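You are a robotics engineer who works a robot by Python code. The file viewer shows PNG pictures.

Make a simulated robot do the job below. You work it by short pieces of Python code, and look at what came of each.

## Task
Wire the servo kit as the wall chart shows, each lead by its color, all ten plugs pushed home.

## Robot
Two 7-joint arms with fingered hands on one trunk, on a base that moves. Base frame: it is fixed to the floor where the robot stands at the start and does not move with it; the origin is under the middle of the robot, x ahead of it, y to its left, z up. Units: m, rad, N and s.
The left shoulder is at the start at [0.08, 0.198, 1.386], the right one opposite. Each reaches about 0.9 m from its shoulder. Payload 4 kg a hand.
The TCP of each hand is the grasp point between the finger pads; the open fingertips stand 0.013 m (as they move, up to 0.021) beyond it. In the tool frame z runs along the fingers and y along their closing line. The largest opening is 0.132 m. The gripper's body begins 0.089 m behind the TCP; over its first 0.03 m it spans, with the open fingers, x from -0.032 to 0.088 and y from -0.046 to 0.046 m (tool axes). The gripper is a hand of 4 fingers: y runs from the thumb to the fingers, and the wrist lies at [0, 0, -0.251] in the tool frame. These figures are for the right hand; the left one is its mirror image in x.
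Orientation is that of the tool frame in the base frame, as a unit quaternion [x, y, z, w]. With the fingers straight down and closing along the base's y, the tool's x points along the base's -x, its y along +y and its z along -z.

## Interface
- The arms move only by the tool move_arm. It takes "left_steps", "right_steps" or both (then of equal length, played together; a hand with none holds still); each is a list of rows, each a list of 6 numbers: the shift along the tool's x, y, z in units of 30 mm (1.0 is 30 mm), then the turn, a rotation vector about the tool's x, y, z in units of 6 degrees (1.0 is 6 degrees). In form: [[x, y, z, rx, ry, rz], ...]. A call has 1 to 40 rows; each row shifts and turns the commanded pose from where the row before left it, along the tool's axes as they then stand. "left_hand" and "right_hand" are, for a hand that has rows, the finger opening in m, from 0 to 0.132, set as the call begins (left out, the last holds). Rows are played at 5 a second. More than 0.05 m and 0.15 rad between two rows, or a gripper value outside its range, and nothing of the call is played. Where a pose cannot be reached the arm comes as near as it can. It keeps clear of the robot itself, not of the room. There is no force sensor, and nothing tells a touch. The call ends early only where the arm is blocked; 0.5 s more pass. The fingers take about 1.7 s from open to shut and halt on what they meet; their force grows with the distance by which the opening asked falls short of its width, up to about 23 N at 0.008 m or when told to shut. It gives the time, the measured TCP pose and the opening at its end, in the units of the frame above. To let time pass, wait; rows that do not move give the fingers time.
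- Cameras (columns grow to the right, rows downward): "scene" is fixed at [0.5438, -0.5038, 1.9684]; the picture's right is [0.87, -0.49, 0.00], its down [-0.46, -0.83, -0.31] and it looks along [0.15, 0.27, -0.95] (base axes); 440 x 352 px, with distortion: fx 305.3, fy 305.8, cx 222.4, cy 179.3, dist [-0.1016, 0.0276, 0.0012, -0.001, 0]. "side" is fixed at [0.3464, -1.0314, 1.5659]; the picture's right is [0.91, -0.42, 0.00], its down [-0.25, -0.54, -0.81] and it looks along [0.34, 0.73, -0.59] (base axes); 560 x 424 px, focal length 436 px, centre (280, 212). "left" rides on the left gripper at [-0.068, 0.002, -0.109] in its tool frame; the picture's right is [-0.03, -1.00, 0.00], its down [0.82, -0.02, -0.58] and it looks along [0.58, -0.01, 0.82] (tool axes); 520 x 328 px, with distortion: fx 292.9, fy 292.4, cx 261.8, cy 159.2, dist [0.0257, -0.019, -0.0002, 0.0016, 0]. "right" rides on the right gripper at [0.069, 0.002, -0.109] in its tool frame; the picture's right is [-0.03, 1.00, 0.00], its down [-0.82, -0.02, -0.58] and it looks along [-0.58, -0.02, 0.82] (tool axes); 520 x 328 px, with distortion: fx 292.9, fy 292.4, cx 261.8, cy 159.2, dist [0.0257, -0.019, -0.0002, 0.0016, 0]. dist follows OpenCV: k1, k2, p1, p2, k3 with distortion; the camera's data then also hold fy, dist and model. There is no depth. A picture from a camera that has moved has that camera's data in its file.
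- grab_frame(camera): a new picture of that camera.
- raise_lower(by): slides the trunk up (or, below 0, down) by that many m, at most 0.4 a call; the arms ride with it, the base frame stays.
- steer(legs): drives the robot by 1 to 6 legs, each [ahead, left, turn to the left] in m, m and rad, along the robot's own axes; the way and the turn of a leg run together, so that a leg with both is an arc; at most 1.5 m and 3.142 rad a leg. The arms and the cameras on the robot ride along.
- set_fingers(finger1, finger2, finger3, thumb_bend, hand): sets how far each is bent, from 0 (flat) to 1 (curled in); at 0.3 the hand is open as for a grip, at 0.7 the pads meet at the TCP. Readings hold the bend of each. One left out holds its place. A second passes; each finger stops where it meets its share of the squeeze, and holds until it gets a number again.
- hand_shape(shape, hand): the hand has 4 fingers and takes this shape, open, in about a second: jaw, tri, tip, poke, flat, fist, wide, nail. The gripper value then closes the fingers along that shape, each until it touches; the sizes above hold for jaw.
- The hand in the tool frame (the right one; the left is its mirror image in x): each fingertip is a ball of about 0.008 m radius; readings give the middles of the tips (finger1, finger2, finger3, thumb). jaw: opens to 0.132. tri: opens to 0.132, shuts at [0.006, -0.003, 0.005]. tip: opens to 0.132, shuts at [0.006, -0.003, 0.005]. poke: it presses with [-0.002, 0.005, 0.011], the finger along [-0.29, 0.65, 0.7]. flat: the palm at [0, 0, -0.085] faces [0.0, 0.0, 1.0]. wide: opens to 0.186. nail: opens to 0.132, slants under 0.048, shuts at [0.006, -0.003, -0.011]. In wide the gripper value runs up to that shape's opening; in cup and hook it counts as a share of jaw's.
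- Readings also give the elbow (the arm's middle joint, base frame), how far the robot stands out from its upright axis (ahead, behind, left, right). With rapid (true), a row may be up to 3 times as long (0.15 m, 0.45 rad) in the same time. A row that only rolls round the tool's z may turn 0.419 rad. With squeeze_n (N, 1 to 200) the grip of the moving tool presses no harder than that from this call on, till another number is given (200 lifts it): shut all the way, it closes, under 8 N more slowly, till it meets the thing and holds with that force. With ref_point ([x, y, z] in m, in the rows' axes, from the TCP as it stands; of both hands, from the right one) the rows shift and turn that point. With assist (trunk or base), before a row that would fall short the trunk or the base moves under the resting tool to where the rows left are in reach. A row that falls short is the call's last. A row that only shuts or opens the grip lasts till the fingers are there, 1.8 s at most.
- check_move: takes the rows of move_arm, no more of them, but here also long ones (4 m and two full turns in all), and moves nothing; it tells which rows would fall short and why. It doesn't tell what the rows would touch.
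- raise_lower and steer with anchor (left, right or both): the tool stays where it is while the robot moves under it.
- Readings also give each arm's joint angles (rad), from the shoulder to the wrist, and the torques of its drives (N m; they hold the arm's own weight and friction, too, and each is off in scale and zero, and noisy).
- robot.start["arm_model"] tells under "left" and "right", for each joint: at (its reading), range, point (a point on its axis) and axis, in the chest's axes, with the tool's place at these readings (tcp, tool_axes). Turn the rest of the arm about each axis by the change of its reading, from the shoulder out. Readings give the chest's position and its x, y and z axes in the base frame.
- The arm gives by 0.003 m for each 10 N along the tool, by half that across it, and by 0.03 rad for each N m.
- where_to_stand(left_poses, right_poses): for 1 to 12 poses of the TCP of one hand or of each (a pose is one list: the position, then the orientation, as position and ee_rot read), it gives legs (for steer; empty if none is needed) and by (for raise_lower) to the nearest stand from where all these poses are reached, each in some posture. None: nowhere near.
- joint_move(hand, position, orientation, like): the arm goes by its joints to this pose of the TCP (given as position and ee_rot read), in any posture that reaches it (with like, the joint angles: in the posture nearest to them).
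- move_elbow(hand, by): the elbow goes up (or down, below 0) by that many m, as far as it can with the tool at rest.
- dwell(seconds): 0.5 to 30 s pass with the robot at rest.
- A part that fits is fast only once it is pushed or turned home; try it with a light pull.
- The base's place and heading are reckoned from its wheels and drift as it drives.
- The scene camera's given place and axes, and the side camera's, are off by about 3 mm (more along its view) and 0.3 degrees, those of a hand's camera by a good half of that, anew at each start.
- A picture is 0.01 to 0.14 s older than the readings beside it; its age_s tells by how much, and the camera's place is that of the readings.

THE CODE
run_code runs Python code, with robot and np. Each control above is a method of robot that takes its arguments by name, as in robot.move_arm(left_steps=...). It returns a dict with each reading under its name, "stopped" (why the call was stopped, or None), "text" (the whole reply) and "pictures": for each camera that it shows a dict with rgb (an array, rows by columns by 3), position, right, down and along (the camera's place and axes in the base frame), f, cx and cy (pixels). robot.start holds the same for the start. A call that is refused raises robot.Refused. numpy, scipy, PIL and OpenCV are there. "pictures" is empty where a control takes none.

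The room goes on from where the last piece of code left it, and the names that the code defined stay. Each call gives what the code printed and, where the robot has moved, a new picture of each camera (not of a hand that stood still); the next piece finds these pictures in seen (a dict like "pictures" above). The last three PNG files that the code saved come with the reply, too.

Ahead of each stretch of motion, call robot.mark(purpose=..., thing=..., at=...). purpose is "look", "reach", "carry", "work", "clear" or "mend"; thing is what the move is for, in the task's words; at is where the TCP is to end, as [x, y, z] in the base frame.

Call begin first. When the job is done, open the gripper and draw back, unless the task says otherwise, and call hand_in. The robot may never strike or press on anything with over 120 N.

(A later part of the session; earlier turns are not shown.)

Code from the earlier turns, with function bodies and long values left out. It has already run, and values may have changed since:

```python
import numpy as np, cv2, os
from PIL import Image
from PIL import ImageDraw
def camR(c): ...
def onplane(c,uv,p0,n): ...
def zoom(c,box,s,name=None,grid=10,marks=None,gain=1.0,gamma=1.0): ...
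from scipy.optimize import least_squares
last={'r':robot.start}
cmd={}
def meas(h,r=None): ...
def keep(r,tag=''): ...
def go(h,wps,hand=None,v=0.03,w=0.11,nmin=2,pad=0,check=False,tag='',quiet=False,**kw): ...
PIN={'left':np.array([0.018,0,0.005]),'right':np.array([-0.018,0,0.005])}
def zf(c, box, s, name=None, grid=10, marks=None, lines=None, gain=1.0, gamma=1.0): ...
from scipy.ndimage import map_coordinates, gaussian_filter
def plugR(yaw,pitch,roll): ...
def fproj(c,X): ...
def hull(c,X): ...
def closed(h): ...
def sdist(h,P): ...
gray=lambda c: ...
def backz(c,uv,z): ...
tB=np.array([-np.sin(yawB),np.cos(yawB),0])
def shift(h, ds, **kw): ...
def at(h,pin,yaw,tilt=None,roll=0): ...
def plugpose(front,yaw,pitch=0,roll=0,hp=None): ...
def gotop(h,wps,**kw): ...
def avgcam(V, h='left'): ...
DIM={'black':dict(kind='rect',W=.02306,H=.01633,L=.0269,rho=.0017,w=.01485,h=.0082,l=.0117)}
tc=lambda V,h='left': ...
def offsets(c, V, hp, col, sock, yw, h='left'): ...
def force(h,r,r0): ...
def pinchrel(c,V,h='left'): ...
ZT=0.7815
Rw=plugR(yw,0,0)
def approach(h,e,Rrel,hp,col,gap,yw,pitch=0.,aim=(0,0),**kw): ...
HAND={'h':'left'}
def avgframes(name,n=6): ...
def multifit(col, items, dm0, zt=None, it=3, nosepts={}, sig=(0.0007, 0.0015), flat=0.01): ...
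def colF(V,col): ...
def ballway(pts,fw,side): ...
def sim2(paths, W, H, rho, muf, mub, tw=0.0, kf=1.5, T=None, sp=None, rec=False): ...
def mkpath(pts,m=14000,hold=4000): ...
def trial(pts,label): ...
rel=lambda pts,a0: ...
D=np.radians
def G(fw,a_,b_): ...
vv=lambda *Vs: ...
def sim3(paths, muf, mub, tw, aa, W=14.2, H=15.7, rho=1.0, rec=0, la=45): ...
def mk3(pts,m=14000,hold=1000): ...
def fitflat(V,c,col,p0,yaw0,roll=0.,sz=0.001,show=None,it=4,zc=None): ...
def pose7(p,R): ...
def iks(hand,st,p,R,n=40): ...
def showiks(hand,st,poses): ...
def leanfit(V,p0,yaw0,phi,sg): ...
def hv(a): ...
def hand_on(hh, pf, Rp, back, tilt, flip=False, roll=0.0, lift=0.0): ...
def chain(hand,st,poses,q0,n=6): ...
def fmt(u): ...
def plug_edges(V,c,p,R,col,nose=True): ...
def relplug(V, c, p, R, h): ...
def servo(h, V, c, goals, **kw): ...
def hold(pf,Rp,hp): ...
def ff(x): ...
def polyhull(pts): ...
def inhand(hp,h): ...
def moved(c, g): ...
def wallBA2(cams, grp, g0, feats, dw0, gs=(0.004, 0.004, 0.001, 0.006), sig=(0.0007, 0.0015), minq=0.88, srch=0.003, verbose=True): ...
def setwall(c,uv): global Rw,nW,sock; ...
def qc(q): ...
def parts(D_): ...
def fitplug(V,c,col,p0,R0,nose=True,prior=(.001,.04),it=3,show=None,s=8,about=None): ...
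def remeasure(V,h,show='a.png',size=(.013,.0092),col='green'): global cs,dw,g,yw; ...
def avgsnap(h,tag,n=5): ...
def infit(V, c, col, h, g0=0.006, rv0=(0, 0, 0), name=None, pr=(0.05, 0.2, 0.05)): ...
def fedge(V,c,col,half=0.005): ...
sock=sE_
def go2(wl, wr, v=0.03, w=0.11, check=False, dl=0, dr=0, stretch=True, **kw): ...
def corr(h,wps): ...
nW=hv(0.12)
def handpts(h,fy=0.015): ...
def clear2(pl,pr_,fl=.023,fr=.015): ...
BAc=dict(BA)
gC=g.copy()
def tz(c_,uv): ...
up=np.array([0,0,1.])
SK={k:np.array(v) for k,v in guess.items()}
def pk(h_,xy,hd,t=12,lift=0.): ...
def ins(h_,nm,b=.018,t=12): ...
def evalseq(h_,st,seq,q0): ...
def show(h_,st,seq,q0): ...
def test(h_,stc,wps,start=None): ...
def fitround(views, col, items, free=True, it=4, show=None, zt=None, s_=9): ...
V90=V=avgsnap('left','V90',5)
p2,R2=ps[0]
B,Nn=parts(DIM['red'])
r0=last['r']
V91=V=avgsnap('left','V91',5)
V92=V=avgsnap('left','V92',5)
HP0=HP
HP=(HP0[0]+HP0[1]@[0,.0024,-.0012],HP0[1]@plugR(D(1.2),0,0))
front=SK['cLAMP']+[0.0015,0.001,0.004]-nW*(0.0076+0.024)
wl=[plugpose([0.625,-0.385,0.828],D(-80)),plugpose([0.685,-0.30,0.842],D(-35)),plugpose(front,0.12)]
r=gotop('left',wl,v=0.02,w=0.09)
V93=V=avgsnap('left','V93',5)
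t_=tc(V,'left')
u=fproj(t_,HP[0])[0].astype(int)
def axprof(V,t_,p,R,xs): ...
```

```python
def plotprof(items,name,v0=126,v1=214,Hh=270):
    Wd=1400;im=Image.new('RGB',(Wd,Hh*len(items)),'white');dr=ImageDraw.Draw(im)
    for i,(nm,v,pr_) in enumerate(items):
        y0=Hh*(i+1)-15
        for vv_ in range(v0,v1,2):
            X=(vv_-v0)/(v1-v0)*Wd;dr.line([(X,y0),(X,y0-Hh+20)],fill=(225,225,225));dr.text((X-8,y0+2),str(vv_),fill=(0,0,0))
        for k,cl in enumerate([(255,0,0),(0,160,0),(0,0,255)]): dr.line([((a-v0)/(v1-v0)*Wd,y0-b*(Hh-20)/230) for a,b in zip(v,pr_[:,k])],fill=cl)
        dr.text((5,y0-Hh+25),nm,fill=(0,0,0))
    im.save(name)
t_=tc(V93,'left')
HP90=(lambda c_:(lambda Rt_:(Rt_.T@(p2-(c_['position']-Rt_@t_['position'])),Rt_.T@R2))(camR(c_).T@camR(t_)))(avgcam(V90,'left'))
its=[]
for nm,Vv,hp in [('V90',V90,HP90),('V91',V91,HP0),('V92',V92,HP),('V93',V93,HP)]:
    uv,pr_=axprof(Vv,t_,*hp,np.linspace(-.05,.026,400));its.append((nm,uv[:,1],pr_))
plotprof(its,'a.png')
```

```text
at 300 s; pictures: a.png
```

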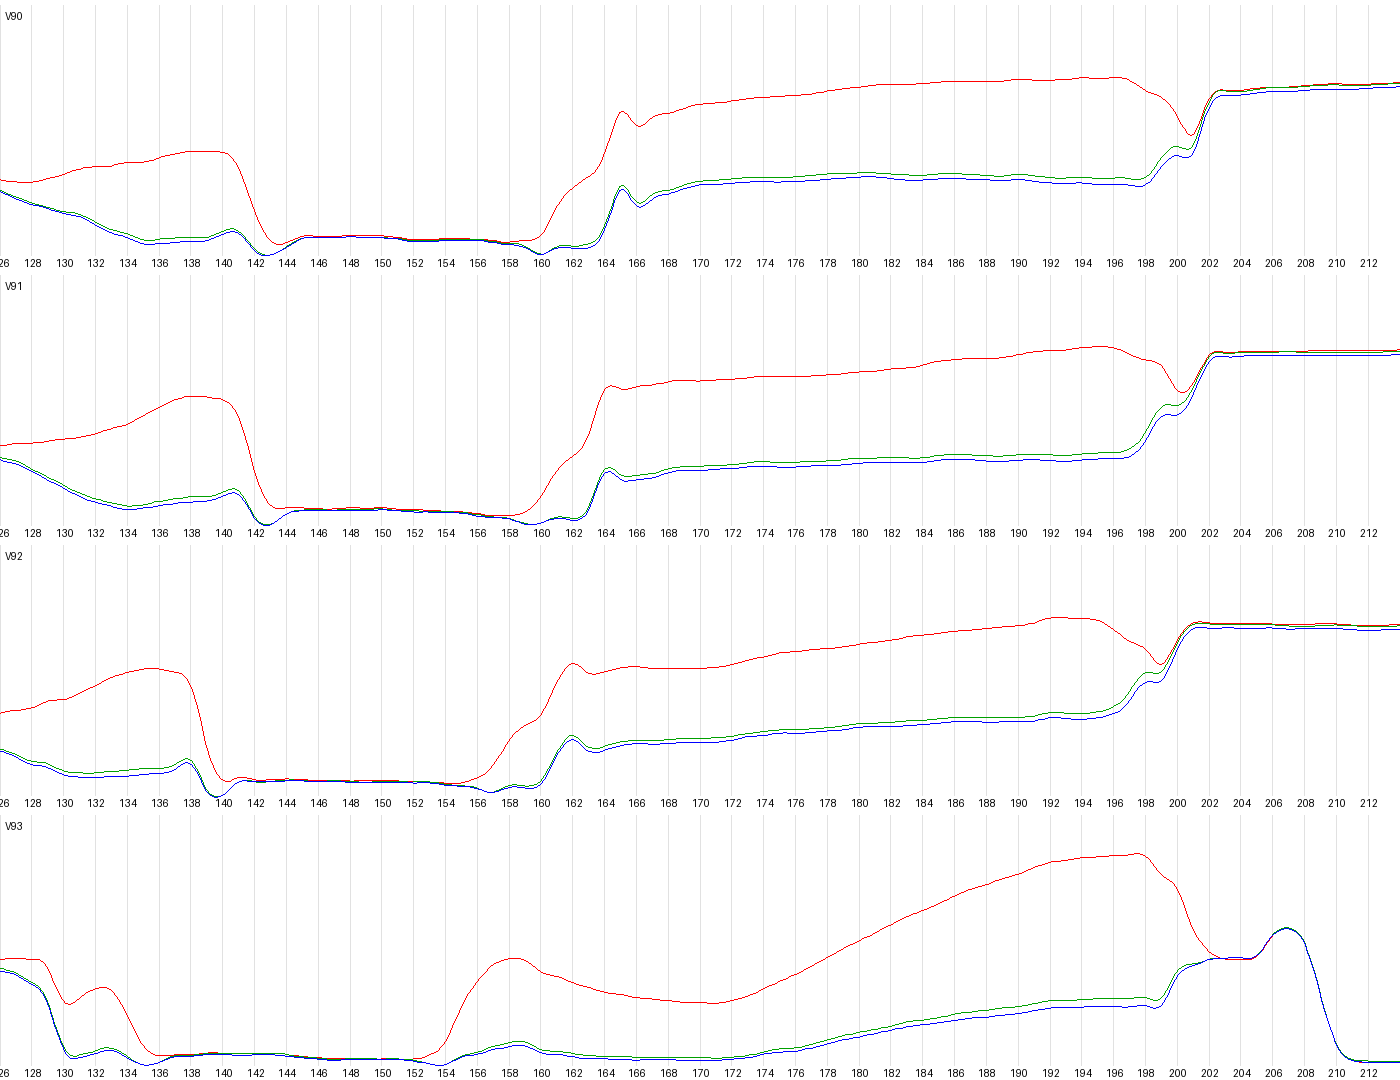

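```python
from scipy.optimize import brentq
_an=np.linspace(0,np.pi,60)
def featv(t_,p,R,ft):
    x,z,rho=ft;P_=np.stack([x+rho*np.cos(_an),0*_an,z+rho*np.sin(_an)],1);return fproj(t_,p+P_@R.T)[:,1].max()
def calib(t_,hp,zr,vs): return [(brentq(lambda x:featv(t_,*hp,(x,z,rho))-v,-.06,.03),z,rho) for (z,rho),v in zip(zr,vs)]
def pivot(hp,h_,dx,dz,pitch,cz=0.002):
    # pose after turning nose-up by pitch about the pads' contact line and slipping dx, dz in the first pose's axes
    p,R=hp;o_=R.T@(PIN[h_]-p);cpt=np.array([o_[0]-0.0005,0,cz]);R2=R@plugR(0,-pitch,0);return (p+R@(cpt+[dx,0,dz])-R2@cpt,R2)
def solvehp(t_,hp,h_,fts,vs,sx=0.0005,sz=0.002,w=None):
    w=np.ones(len(vs))*.25 if w is None else np.array(w)
    f_=lambda x:np.r_[[(featv(t_,*pivot(hp,h_,*x),ft)-v) for ft,v in zip(fts,vs)]/w,x[0]/sx,x[1]/sz]
    s=least_squares(f_,np.zeros(3),x_scale=1e-3);print('slip fwd,up mm',np.round(1e3*s.x[:2],2),'nose-up deg %.1f'%np.degrees(s.x[2]),'res px',np.round(s.fun[:-2]*w,2));return pivot(hp,h_,*s.x)
zr=[(.0021,0),(.0039,0),(.006-.0014,.0014),(.00275-.0013,.0013)]
f90=calib(t_,HP90,zr,[141.6,160.7,198.7,201.6]);f91=calib(t_,HP0,zr,[141.6,160.3,198.1,201.2]);print(np.round(1e3*np.array(f90),1).tolist(),np.round(1e3*np.array(f91),1).tolist())
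FT={'red':np.mean([f90,f91],0)}
h92=solvehp(t_,HP0,'left',FT['red'],[138.7,157.5,197.0,199.8]);h93=solvehp(t_,HP0,'left',FT['red'],[134.4,154.8,199.7,205.7],w=[.4,.25,.25,.25])
def latfit(V,t_,col,hp,h_,it=3):
    # sideways place and yaw from the outline
    B_=parts(DIM[col])[0];HAND['h']=h_;x=np.zeros(3);a_=np.array([-.017,0,0])
    def mk(x): R=hp[1]@plugR(x[1],0,0);return hp[0]+hp[1]@(a_+[0,x[0],0])-R@a_,R
    for _ in range(it):
        E=plug_edges(V,t_,*mk(x),col,False)[0]
        s=least_squares(lambda x:np.r_[(sdist(hull(t_,mk(x)[0]+B_@mk(x)[1].T),E)-x[2])/.4,x[2]/1.],x,x_scale=1e-3,loss='soft_l1');x=s.x
    print('side mm %.2f yaw %.1f bias %.2f pts %d rms %.2f'%(1e3*x[0],np.degrees(x[1]),x[2],len(E),.4*np.sqrt(np.mean(s.fun[:-1]**2))));return mk(x)
h93=(h93[0]+HP0[1]@[0,.0022,0],h93[1]);HP=latfit(V93,t_,'red',h93,'left');inhand(HP,'left')
u=fproj(t_,HP[0])[0].astype(int);zf(V93,(u[0]-30,u[1]-65,u[0]+30,u[1]+30),11,'a.png',gamma=.7,lines=[closed(hull(t_,HP[0]+B@HP[1].T)),(closed(hull(t_,HP[0]+Nn@HP[1].T)),(0,0,255))])
zf(V93,(60,150,480,328),3,'b.png',gamma=.8)
```

```text
[[-38.8, 2.1, 0.0], [-28.5, 3.9, 0.0], [-2.1, 4.6, 1.4], [5.3, 1.4, 1.3]] [[-38.9, 2.1, 0.0], [-28.6, 3.9, 0.0], [-1.9, 4.6, 1.4], [5.8, 1.4, 1.3]]
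slip fwd,up mm [-0.14 -1.3 ] nose-up deg 1.7 res px [-0.1   0.23 -0.38  0.27]
slip fwd,up mm [ 0.02 -1.89] nose-up deg 11.1 res px [-0.28  0.09  0.17 -0.14]
side mm 0.04 yaw -0.2 bias 0.13 pts 66 rms 0.22
pinch in plug [-20.   -0.6   5.7] plug ypr in hand [1.  0.9 0.4]
zf a.png u=288.5-X/11 v=222.5-Y/11
zf b.png u=479.5-X/3 v=327.5-Y/3
at 300 s; pictures: a.png, b.png
```

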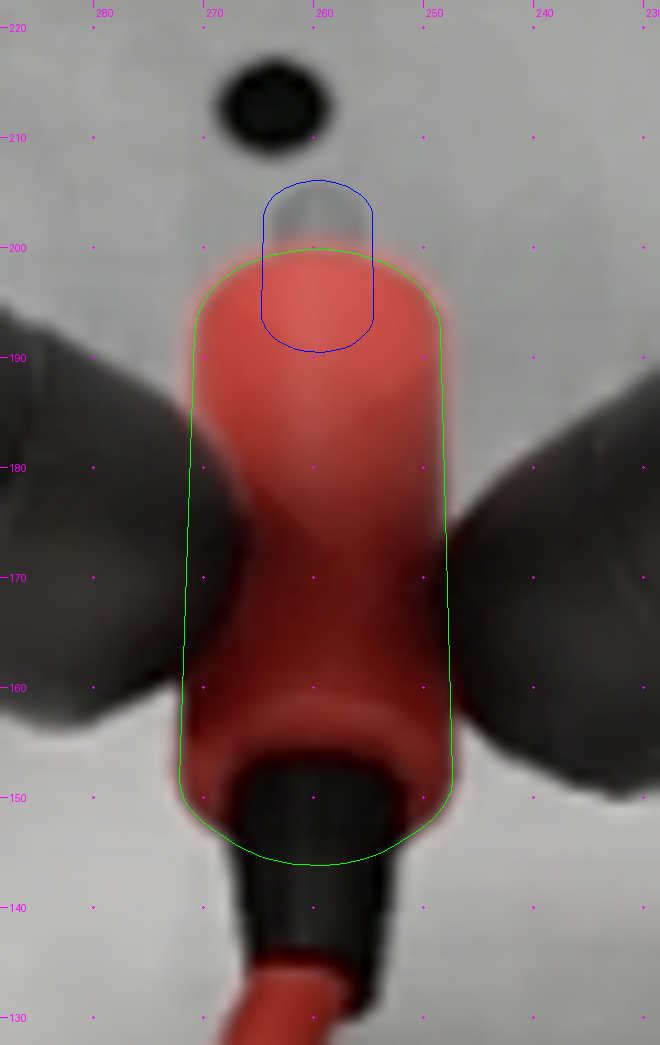

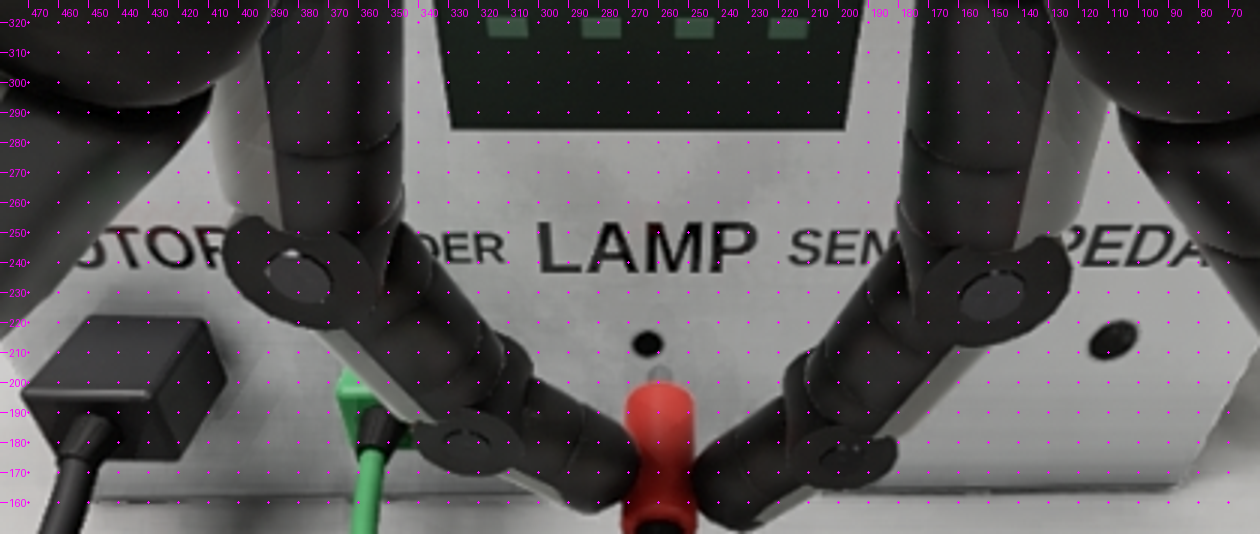

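```python
def darkspot(V,uv,rad=9):
    # centre and half axes of a dark round socket
    G_=gray(V);u0=np.array(uv,float)
    for _ in range(3):
        an=np.linspace(0,2*np.pi,48,endpoint=False);rs=np.arange(0,rad,.1);E=[]
        for a in an:
            P_=u0+rs[:,None]*[np.cos(a),np.sin(a)];v=map_coordinates(G_,[P_[:,1],P_[:,0]],order=3);lo=v[:15].mean();hi=np.median(v[-20:])
            if hi-lo<35: continue
            i=np.argmax(v>(lo+hi)/2);E.append(P_[i-1]+(P_[i]-P_[i-1])*((lo+hi)/2-v[i-1])/(v[i]-v[i-1]))
        E=np.array(E);el=cv2.fitEllipse(E.astype(np.float32));u0=np.array(el[0])
    return u0,E
c=avgcam(V93,'left');suv,Es=darkspot(V93,(263.6,212.8),7.2);X=backz(c,[suv],0.8235)[0];print(suv,X,SK['cLAMP'])
puv,Ep=darkspot(V93,(108.5,214),12);Xp=backz(c,[puv],0.8235)[0];print(puv,Xp,SK['cPED'])
print(len(BAc['cams']),BAc['grp'],gC)
g2=np.r_[(SK['cLAMP']-X)[:2],0,0]
cm=moved(c,g2);n0=len(BAc['cams'])
fe=[(n0,*tz(cm,uv),hw,hh) for uv,hw,hh in [(suv,.006,.0042),(puv,.007,.007),((294,245),.005,.007),((276,245),.005,.007),((256,245),.006,.007),((237,245),.005,.007),((315,245),.0035,.005),((324,245),.0035,.005),((212,245),.0035,.005),((202,245),.0035,.005),((328,285),.004,.004),((199,285),.004,.004),((310,318),.005,.002),((217,318),.005,.002),((112,246),.004,.005),((97,246),.004,.005),((432,245),.005,.006),((414,245),.004,.006)]]
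BA=dict(cams=BAc['cams']+[c],grp=BAc['grp']+[2],gi=2,feats=list(BAc['feats'])+fe,dw=0.7373,si=n0,suv=suv);g=np.array([gC[0],g2])
for _ in range(2): cs,dw,yw,g=wallBA2(BA['cams'],BA['grp'],g,BA['feats'],BA['dw'])
setwall(cs[n0],suv);print(sock,onplane(cs[n0],puv,nW*dw,nW))
for E_ in (Es,Ep):
    Xe=np.array([onplane(cs[n0],u_,nW*dw,nW) for u_ in E_])@Rw;print('socket size',np.round(1e3*np.ptp(Xe,axis=0),2))
DIM['red'].update(w=.0045,h=.0045,l=.0076,prof=[(0,.00225),(.0066,.00225),(.0076,.0013)]);B,Nn=parts(DIM['red'])
e,Rrel=offsets(cs[n0],V93,HP,'red',sock,yw,'left');pinchrel(cs[n0],V93,'left')
```

```text
[263.5556 212.6724] [ 0.7722 -0.2365  0.8235] [ 0.7717 -0.2377  0.8239]
[108.4317 213.9364] [ 0.7848 -0.3353  0.8235] [ 0.7828 -0.3369  0.8237]
6 [0, 0, 0, 0, 0, 1] [[-0.0015 -0.0019 -0.0003  0.0012]]
wall [0.7372 0.1209] seen [14, 8, 9, 15, 10, 18, 13] cost 8/260 offset mm [[-1.2, -1.8, -0.4, 1.0], [-0.7, -0.3, 0.0, -5.3]] last cam [-0.  0.  0.]
wall [0.7372 0.1208] seen [13, 7, 8, 14, 9, 17, 12] cost 8/248 offset mm [[-1.1, -1.8, -0.5, 0.8], [-0.7, -0.3, 0.1, -6.2]] last cam [-0.  0.  0.]
[ 0.7714 -0.2368  0.8235] [ 0.7834 -0.3358  0.8235]
socket size [0.   6.62 6.79]
socket size [ 0.   10.27 10.06]
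tip from socket (in, left, up) mm [-23.64  -1.54   9.19] yaw,pitch(down),roll deg [ -2.  -11.6  -0.2]
pinch from socket (in,left,up) mm [-51.9  -1.1   9.3] tilt 12.4 roll -0.3 yaw -3.1
at 300 s; pictures: none, as the robot has not moved
```

```python
robot.mark(purpose='carry',thing='red plug to controller LAMP socket',at=[float(x) for x in cmd['left'][0]+nW*0.02-up*0.005])
r=approach('left',e,Rrel,HP,'red',0.0045,yw,pitch=-D(3),aim=(0,0),v=0.007,w=0.05);print(r['left_fingertips'][1:3])
V94=V=avgsnap('left','V94',5);e,Rrel=remeasure(V,'left',size=(.0067,),col='red');pinchrel(cs[-1],V,'left')
its=[]
for nm,Vv in [('V93',V93),('V94',V94)]:
    uv,pr_=axprof(Vv,t_,*HP,np.linspace(-.05,.026,400));its.append((nm,uv[:,1],pr_))
plotprof(its,'b.png')
```

```text
left t 302.4 stop None p [ 0.7216 -0.2437  0.8327] err mm [-0.8  1.5 -1.8] rot err [ 0.0006  0.0014 -0.0001] open 0.189 q [-0.161, 0.368, 0.405, 1.169, 2.222, 2.4, 0.927] chest z 1.2596
[[0.0175, 0.0111, 0.0087], [0.0176, -0.0114, 0.0036]]
wall [0.7372 0.1193] seen [13, 7, 8, 14, 9, 17, 16, 13] cost 13/280 offset mm [[-1.0, -1.6, -0.5, 0.2], [0.0, 0.3, -0.1, -5.3]] last cam [ 0.6  0.2 -0.2]
tip from socket (in, left, up) mm [-3.78 -0.29  0.14] yaw,pitch(down),roll deg [ 0.2 -2.6 -0.1]
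zf None u=298.5-X/9 v=248.5-Y/9
zf None u=298.5-X/9 v=248.5-Y/9
pinch from socket (in,left,up) mm [-31.6  -0.9   4.6] tilt 3.5 roll -0.4 yaw -0.8
at 302 s; pictures: scene, left, side, a.png, b.png
```

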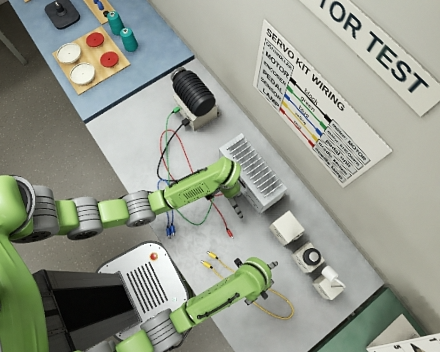

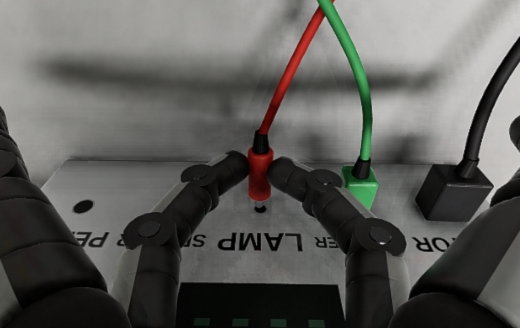

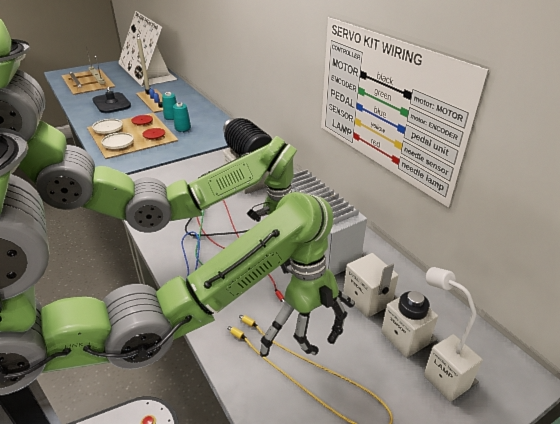

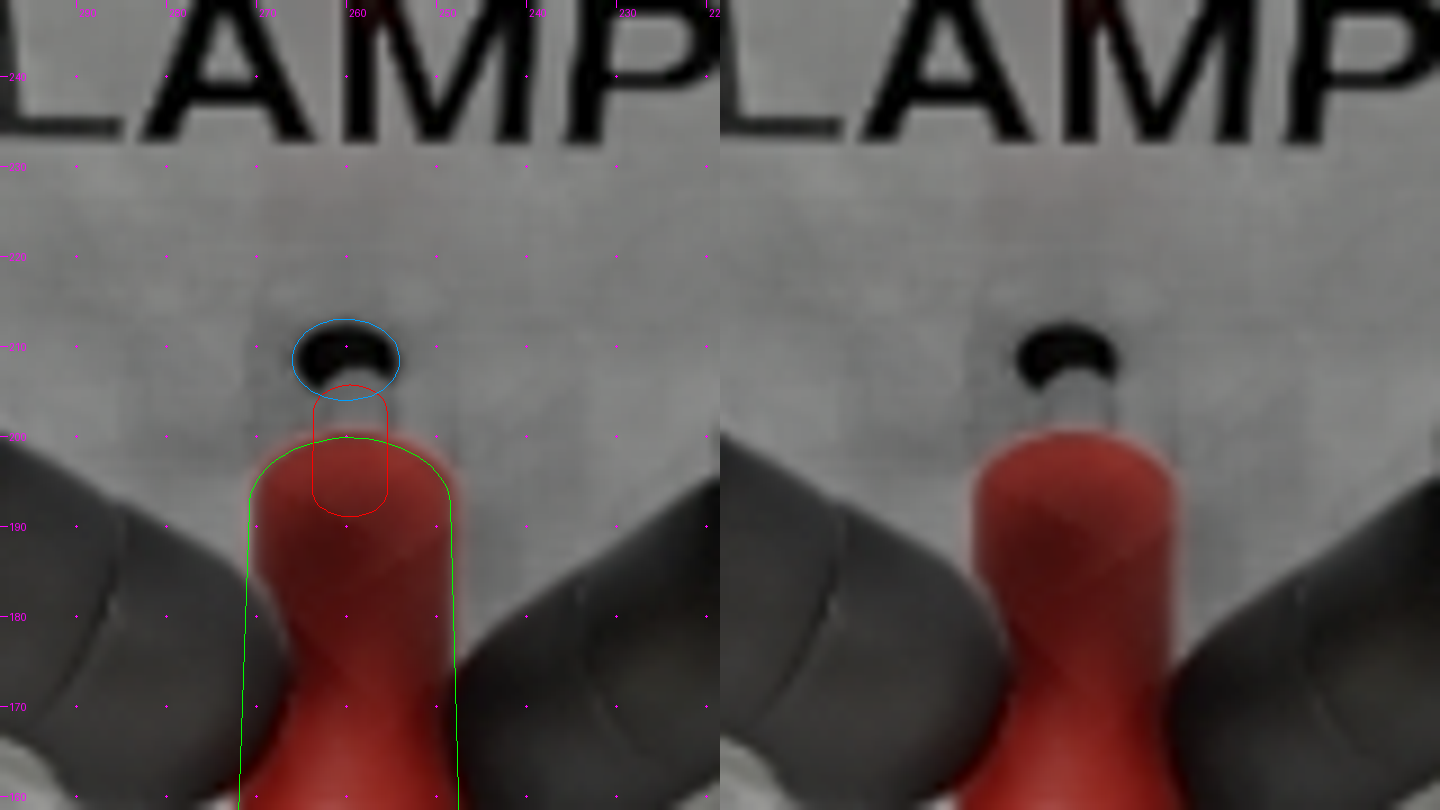

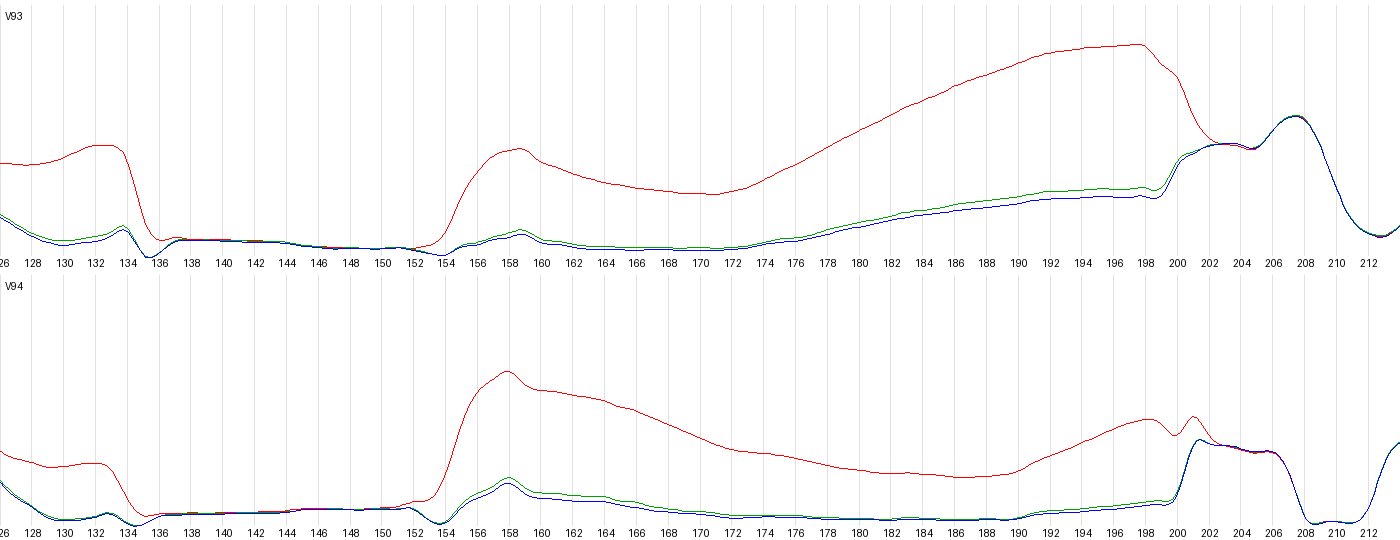

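```python
h94=solvehp(t_,HP0,'left',FT['red'],[133.9,154.5,200.4,207.0],w=[.4,.25,.25,.3]);h94=(h94[0]+HP0[1]@[0,.0022,0],h94[1]);HP=latfit(V94,t_,'red',h94,'left');inhand(HP,'left')
print('model nose u',fproj(t_,HP[0]+HP[1]@[.006,0,.001])[0])
e,Rrel=offsets(cs[-1],V94,HP,'red',sock,yw,'left')
lat=Rw@np.array([0,-e[1]+0.0001,-e[2]+0.0002]);print(lat)
robot.mark(purpose='work',thing='red plug into controller LAMP socket',at=[float(x) for x in cmd['left'][0]+nW*0.011])
r0=last['r'];r=shift('left',[lat+nW*0.0015,lat+nW*0.0075],v=0.002);print('F',force('left',r,r0),r['left_fingertips'][1:3])
V95=V=avgsnap('left','V95',5);e,Rrel=remeasure(V,'left',size=(.0067,),col='red');pinchrel(cs[-1],V,'left')
its=[]
for nm,Vv in [('V94',V94),('V95',V95)]:
    uv,pr_=axprof(Vv,t_,*HP,np.linspace(-.05,.026,400));its.append((nm,uv[:,1],pr_))
plotprof(its,'b.png')
```

```text
slip fwd,up mm [ 0.05 -1.87] nose-up deg 12.9 res px [-0.32  0.08  0.23 -0.26]
side mm 0.15 yaw -1.7 bias -0.22 pts 59 rms 0.28
pinch in plug [-19.9  -0.8   5.7] plug ypr in hand [-0.5 -0.9  0.4]
model nose u [258.6821 204.4301]
tip from socket (in, left, up) mm [-3.74 -0.79  1.07] yaw,pitch(down),roll deg [-1.2 -4.5  0. ]
[-0.0001  0.0009 -0.0009]
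left t 303.8 stop None p [ 0.729  -0.24    0.8321] err mm [-0.8  3.4 -1.5] rot err [-0.0015  0.0033 -0.0002] open 0.189 q [-0.154, 0.398, 0.386, 1.145, 2.238, 2.377, 0.937] chest z 1.2596
pinch [ 0.7472 -0.238   0.8282]
F [ 1.6 -1.2 -0.6] [[0.0177, 0.0095, 0.0081], [0.0183, -0.0103, 0.006]]
wall [0.7373 0.1197] seen [13, 7, 8, 14, 9, 17, 16, 11] cost 13/276 offset mm [[-1.1, -1.7, -0.5, 1.5], [-0.5, -0.6, -0.1, -5.8]] last cam [-0.  -0.7 -0. ]
tip from socket (in, left, up) mm [2.84 0.25 0.53] yaw,pitch(down),roll deg [-1.3 -4.4  0. ]
zf None u=297.5-X/9 v=249.5-Y/9
zf None u=297.5-X/9 v=249.5-Y/9
pinch from socket (in,left,up) mm [-25.    0.1   4.1] tilt 3.4 roll -0.4 yaw -0.8
at 304 s; pictures: scene, left, side, a.png, b.png
```

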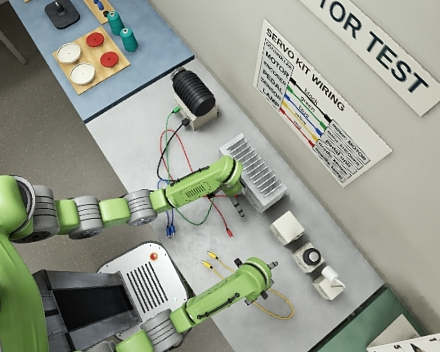

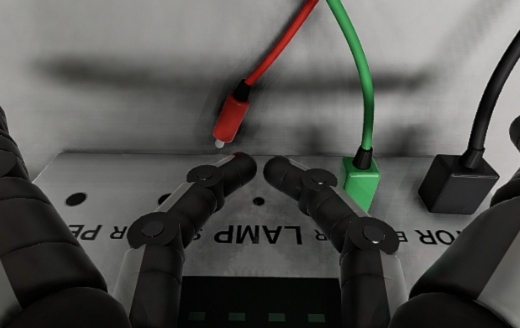

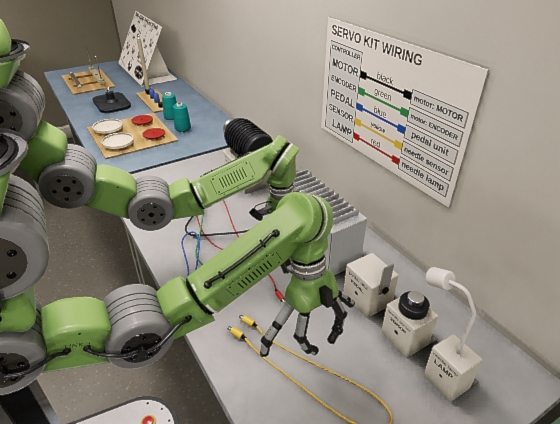

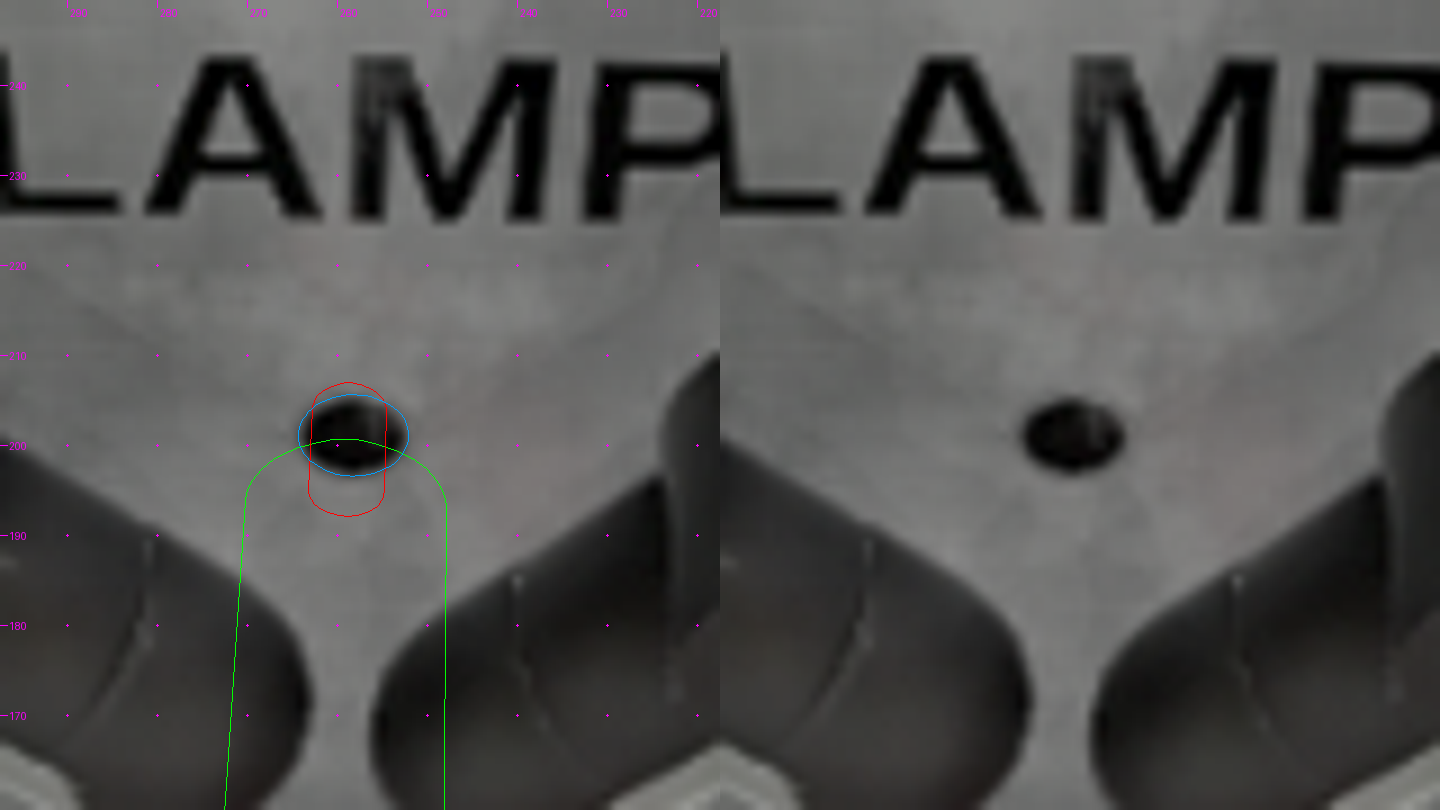

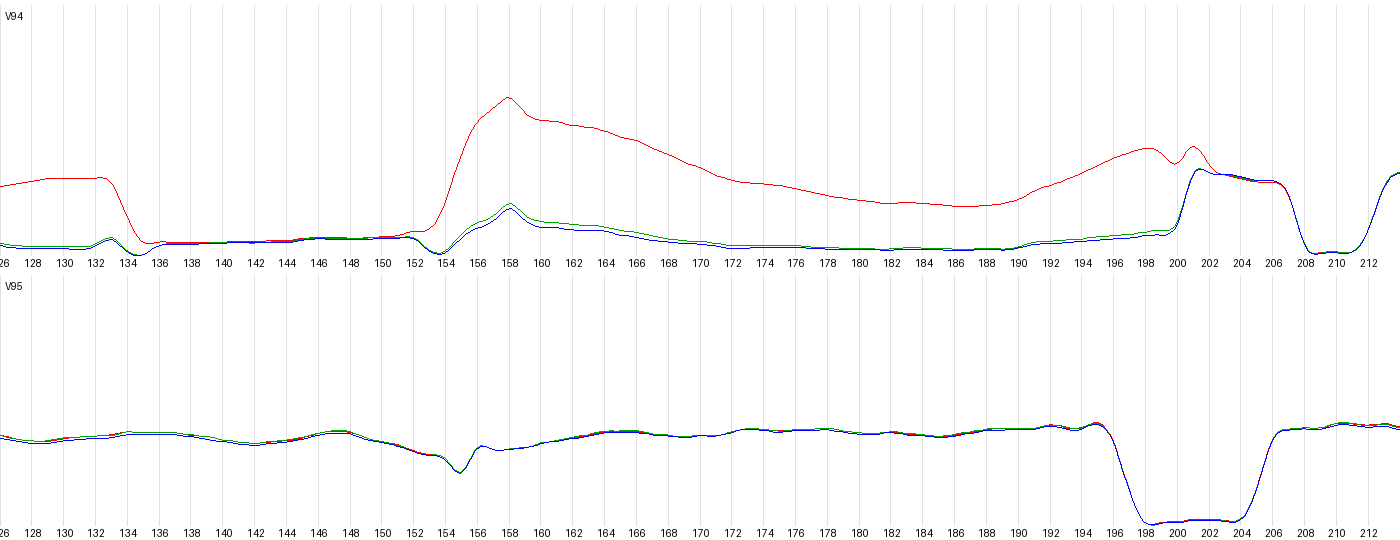

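```python
c=avgcam(V95,'left');X=backz(c,[(238,103),(224,137)],ZT+.006);print(X)
hd=np.arctan2(*(X[1]-X[0])[[1,0]]);HAND['h']='left'
ps=fitround([(V95,c,'left',[0])],'red',[(X[1][:2],hd)],free=False,show='a.png',s_=10);PR1=ps[0]
print('front from wall',dw-PR1[0]@nW,'t',PR1[0]@tB)
print(robot.start.keys());print(robot.start['text'][:3000] if 'text' in robot.start else '')
```

```text
[[ 0.7333 -0.2522  0.7875]
 [ 0.7573 -0.2586  0.7875]]
red W,L,rho [11.98 29.26  1.43] pts [112] rms 0.32 [([0.7571, -0.2595, 0.7875], -15.7)]
zf a.png u=259.5-X/10 v=158.5-Y/10
front from wall 0.01663838384020644 t -0.34681193528072896
dict_keys(['stopped', 'text', 'clock', 'left_position', 'left_ee_rot', 'left_opening', 'left_shape', 'left_bend', 'left_fingertips', 'left_joint angles', 'left_joint torques', 'left_elbow', 'right_position', 'right_ee_rot', 'right_opening', 'right_shape', 'right_bend', 'right_fingertips', 'right_joint angles', 'right_joint torques', 'right_elbow', 'trunk travel left (down, up)', 'robot x, y, heading', 'stands out', 'chest position', 'chest axes', 'pictures', 'arm_model'])
clock: 0.0
left_position: [0.4523, 0.078, 0.9873]
left_ee_rot: [0.001, 1.0, 0.0, 0.0]
left_opening: 0.132
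left_shape: jaw
left_bend: [0.3, 0.3, 0.3, 0.3]
left_fingertips: [[-0.0186, 0.0738, 0.0051], [0.0176, 0.074, 0.005], [0.0181, -0.0745, 0.0052], [-0.018, -0.0742, 0.0051]]
left_joint angles: [-0.309, -0.243, 1.016, 1.286, 1.859, 2.848, -2.545]
left_joint torques: [-0.4, 9.95, 11.35, 6.89, -0.23, 0.15, 0.1]
left_elbow: [0.1787, 0.1634, 1.1309]
right_position: [0.304, -0.5272, 0.9856]
right_ee_rot: [0.0, 1.0, 0.001, -0.001]
right_opening: 0.1321
right_shape: jaw
right_bend: [0.3, 0.3, 0.3, 0.3]
right_fingertips: [[0.0179, 0.0733, 0.0052], [-0.0175, 0.0739, 0.0051], [-0.018, -0.0745, 0.0049], [0.0189, -0.0735, 0.0052]]
right_joint angles: [0.977, -0.374, 1.347, 0.956, 2.155, 2.501, -0.393]
right_joint torques: [-0.63, 9.76, 13.29, 6.13, 0.1, -0.06, -0.1]
right_elbow: [0.1346, -0.279, 1.163]
trunk travel left (down, up): [-0.795, 0.045]
robot x, y, heading: [0.005, -0.0006, 0.003]
stands out: [0.547, 0.275, 0.282, 0.61]
chest position: [0.0023, -0.0012, 1.3864]
chest axes: [[1.0, 0.0, -0.0015], [0.0, 1.0, 0.001], [0.0015, -0.001, 1.0]]
at 304 s; pictures: a.png
```

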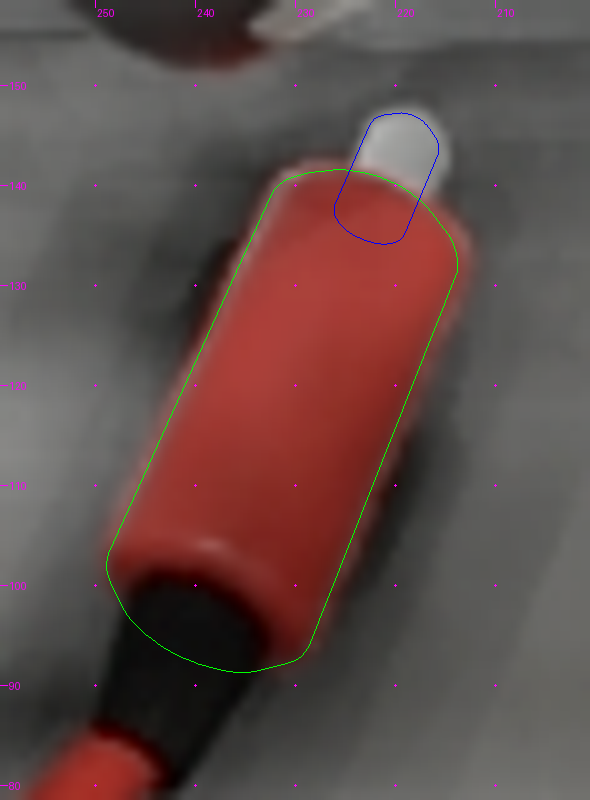

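```python
p,R=meas('left');w2=at('left',[0.705,-0.245,0.858],D(-15),D(22))
robot.mark(purpose='mend',thing='red plug that slipped out: change to the nail pinch',at=[float(x) for x in w2[0]])
r=gotop('left',[(p-nW*0.015+up*0.004,R),w2],v=0.02)
r=keep(robot.hand_shape(shape='nail',hand='left'));print(r['left_shape'],r['left_opening'],r['left_bend'],r['left_fingertips'])
V96=V=avgsnap('left','V96',3);Sd=avgframes('side',3);S=avgframes('scene',3)
Image.fromarray(V['rgb'][::-1,::-1]).resize((1040,656),Image.BICUBIC).save('a.png')
```

```text
left t 305.9 stop None p [ 0.6878 -0.2428  0.8572] err mm [-0.   0.8 -0.2] rot err [ 0.0023  0.001  -0.0012] open 0.189 q [-0.143, -0.003, 0.492, 1.637, 2.431, 2.161, 0.709] chest z 1.2601
nail 0.1303 [0.29, 0.31, 0.31, 0.31] [[-0.0184, 0.0754, 0.0049], [0.0177, 0.0716, 0.0064], [0.0178, -0.0718, 0.0057], [-0.0176, -0.0736, 0.0046]]
at 307 s; pictures: scene, left, side, a.png
```

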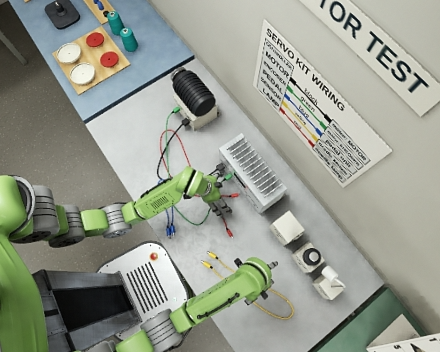

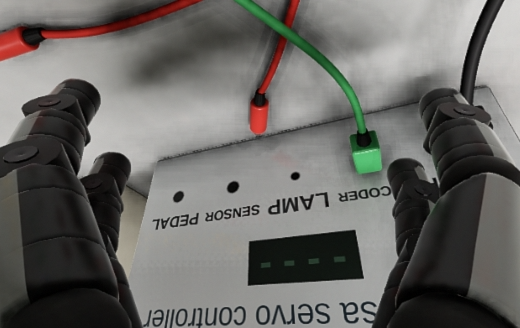

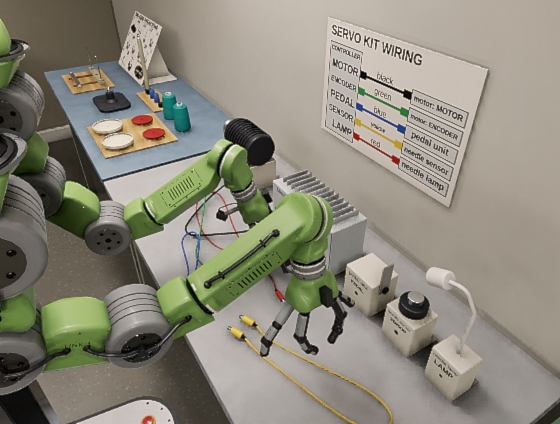

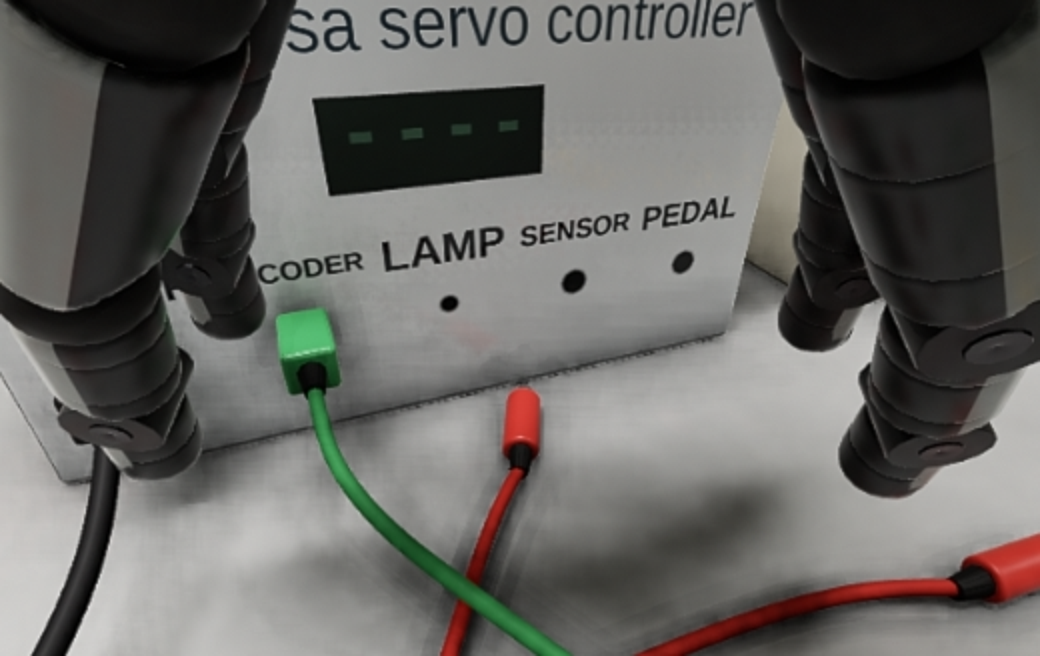

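```python
r=keep(robot.move_arm(left_steps=[[0.]*6],left_hand=0.022));print(r['clock'],r['left_shape'],r['left_opening'],r['left_bend'],r['left_fingertips'])
V97=V=avgsnap('left','V97',3);Sd=avgframes('side',4);S=avgframes('scene',4)
Image.fromarray(V['rgb'][::-1,::-1]).resize((1300,820),Image.BICUBIC).save('a.png')
a=zoom(Sd,(215,165,300,250),8,None,grid=0,gamma=.7);b=zoom(S,(175,160,250,235),9,None,grid=0,gamma=.7)
im=Image.new('RGB',(1360,680));im.paste(a,(0,0));im.paste(b,(682,0));im.save('b.png')
```

```text
309.5 nail 0.0215 [0.69, 0.69, 0.69, 0.53] [[-0.0172, 0.0185, -0.011], [0.018, 0.0175, -0.0111], [0.0179, -0.0198, -0.0111], [-0.0182, -0.019, -0.0108]]
at 309 s; pictures: scene, left, side, a.png, b.png
```

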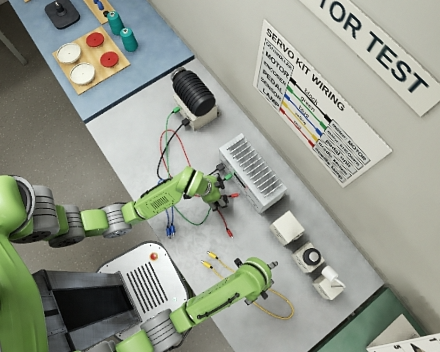

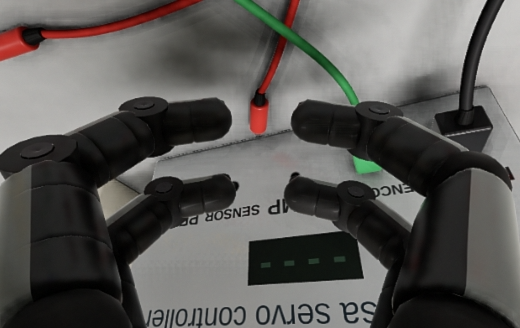

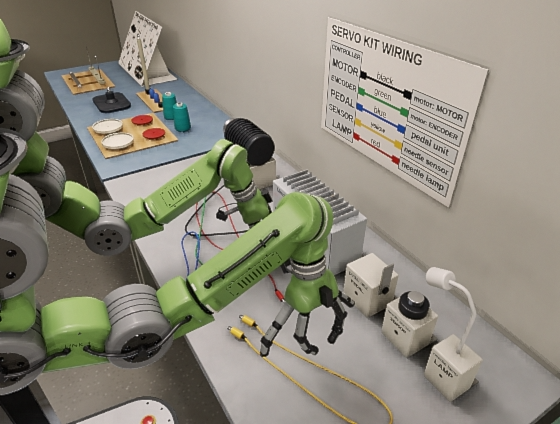

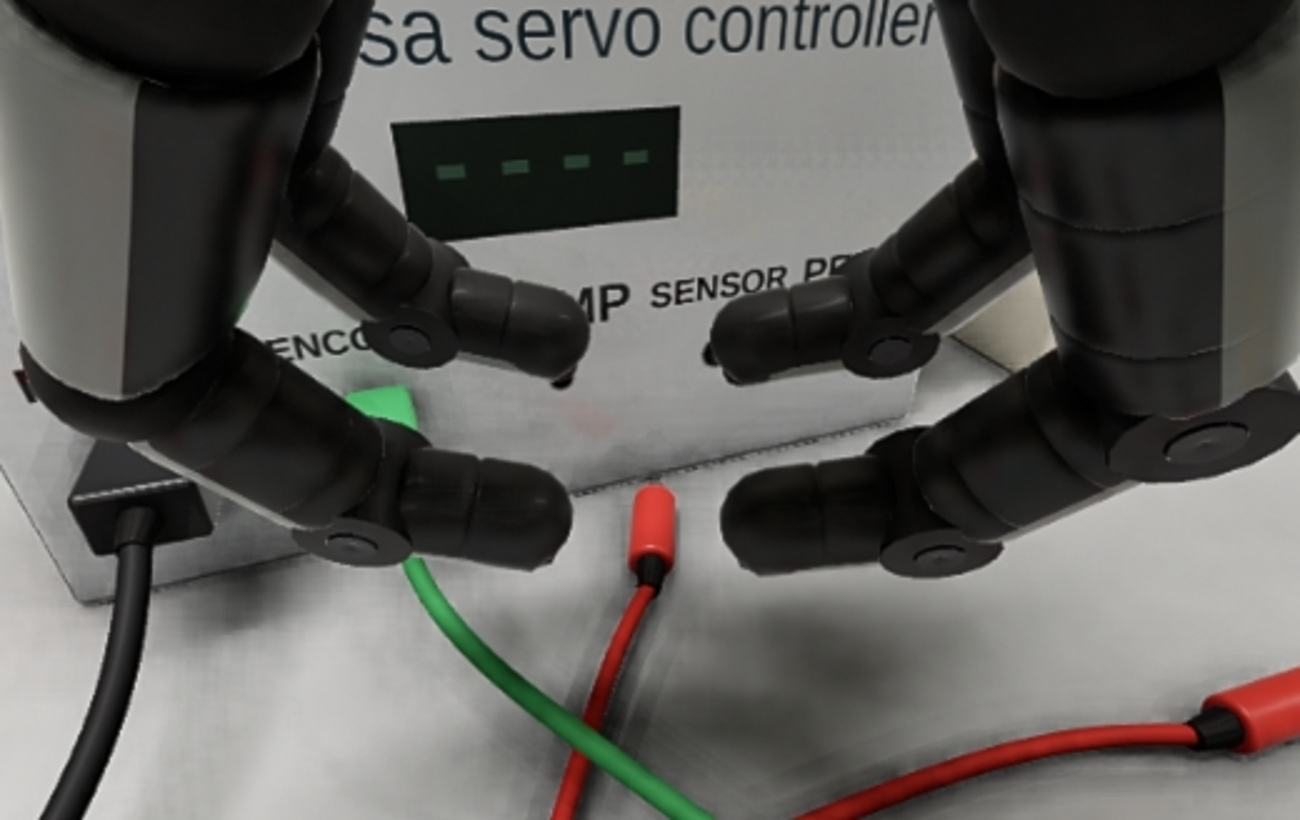

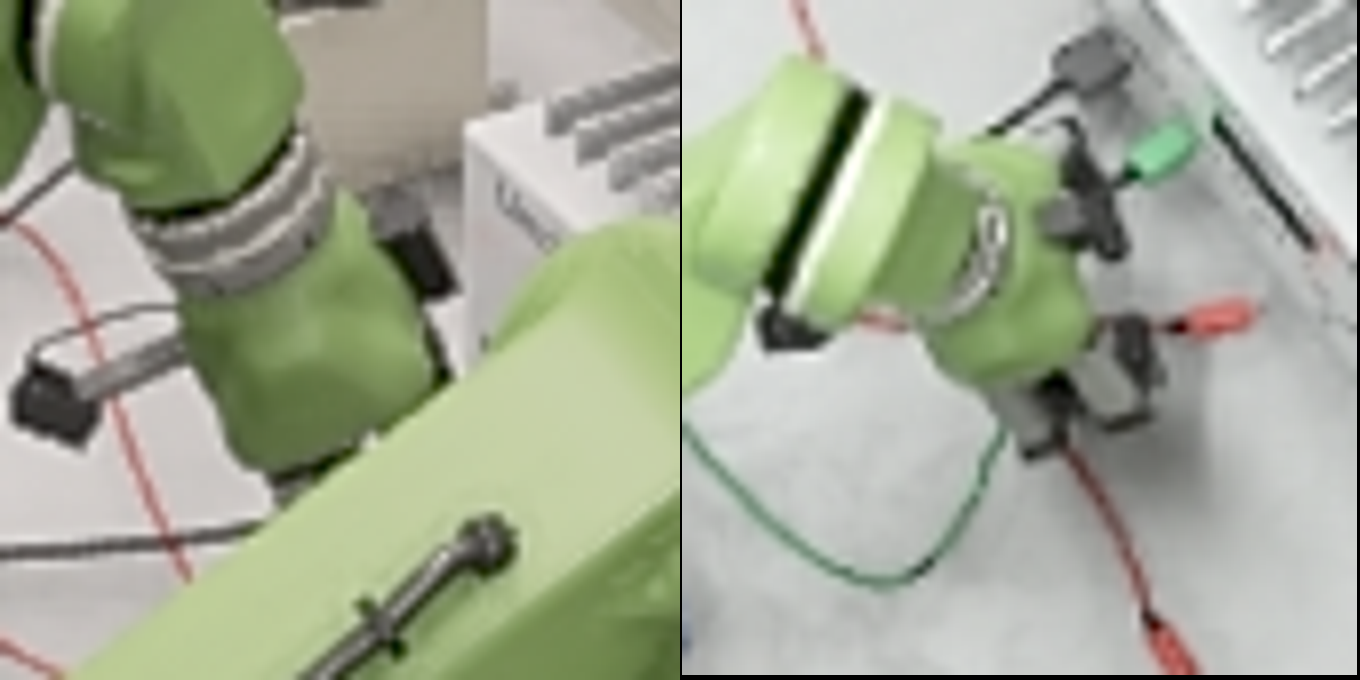

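```python
t_=tc(V90,'left')
def onx(uv,x): return np.round(1e3*onplane(t_,uv,[x,0,0],[1,0,0]),1)
print('jaw .64',[onx(u_,.0075) for u_ in [(337,180),(394,240),(182,176),(125,234)]])
print('jaw .67',[onx(u_,.0075) for u_ in [(324,181),(381,235),(198,174),(145,230)]])
print('nail front',[onx(u_,.0075) for u_ in [(356.8,192.8),(164,188)]],'rear',[onx(u_,-.0285) for u_ in [(379,110),(144.6,105.4),(36.6,152)]])
print('jaw .3 rear',[onx(u_,-.0285) for u_ in [(466,111),(50,103),(19,157)]])
a=zf(V97,(270,85,400,225),6,None,gamma=.5);b=zf(V90,(265,140,410,255),5,None,gamma=.5)
im=Image.new('RGB',(1510,840));im.paste(a,(0,0));im.paste(b,(785,0));im.save('a.png')
```

```text
jaw .64 [array([  7.5, -32.3, -13.2]), array([  7.5, -44.5, -43.7]), array([  7.5,  31.5, -12.6]), array([  7.5,  43.1, -43.1])]
jaw .67 [array([  7.5, -26.8, -14.1]), array([  7.5, -40.9, -41.7]), array([  7.5,  25.2, -11.1]), array([  7.5,  37.2, -41.3])]
nail front [array([  7.5, -38.4, -20.9]), array([  7.5,  36.7, -20.2])] rear [array([-28.5, -37.4, -22.2]), array([-28.5,  36.1, -22.6]), array([-28.5,  52.7, -49.3])]
jaw .3 rear [array([-28.5, -65.1, -21.7]), array([-28.5,  65.1, -22.5]), array([-28.5,  55.4, -51.4])]
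zf None u=399.5-X/6 v=224.5-Y/6
zf None u=409.5-X/5 v=254.5-Y/5
at 309 s; pictures: a.png
```

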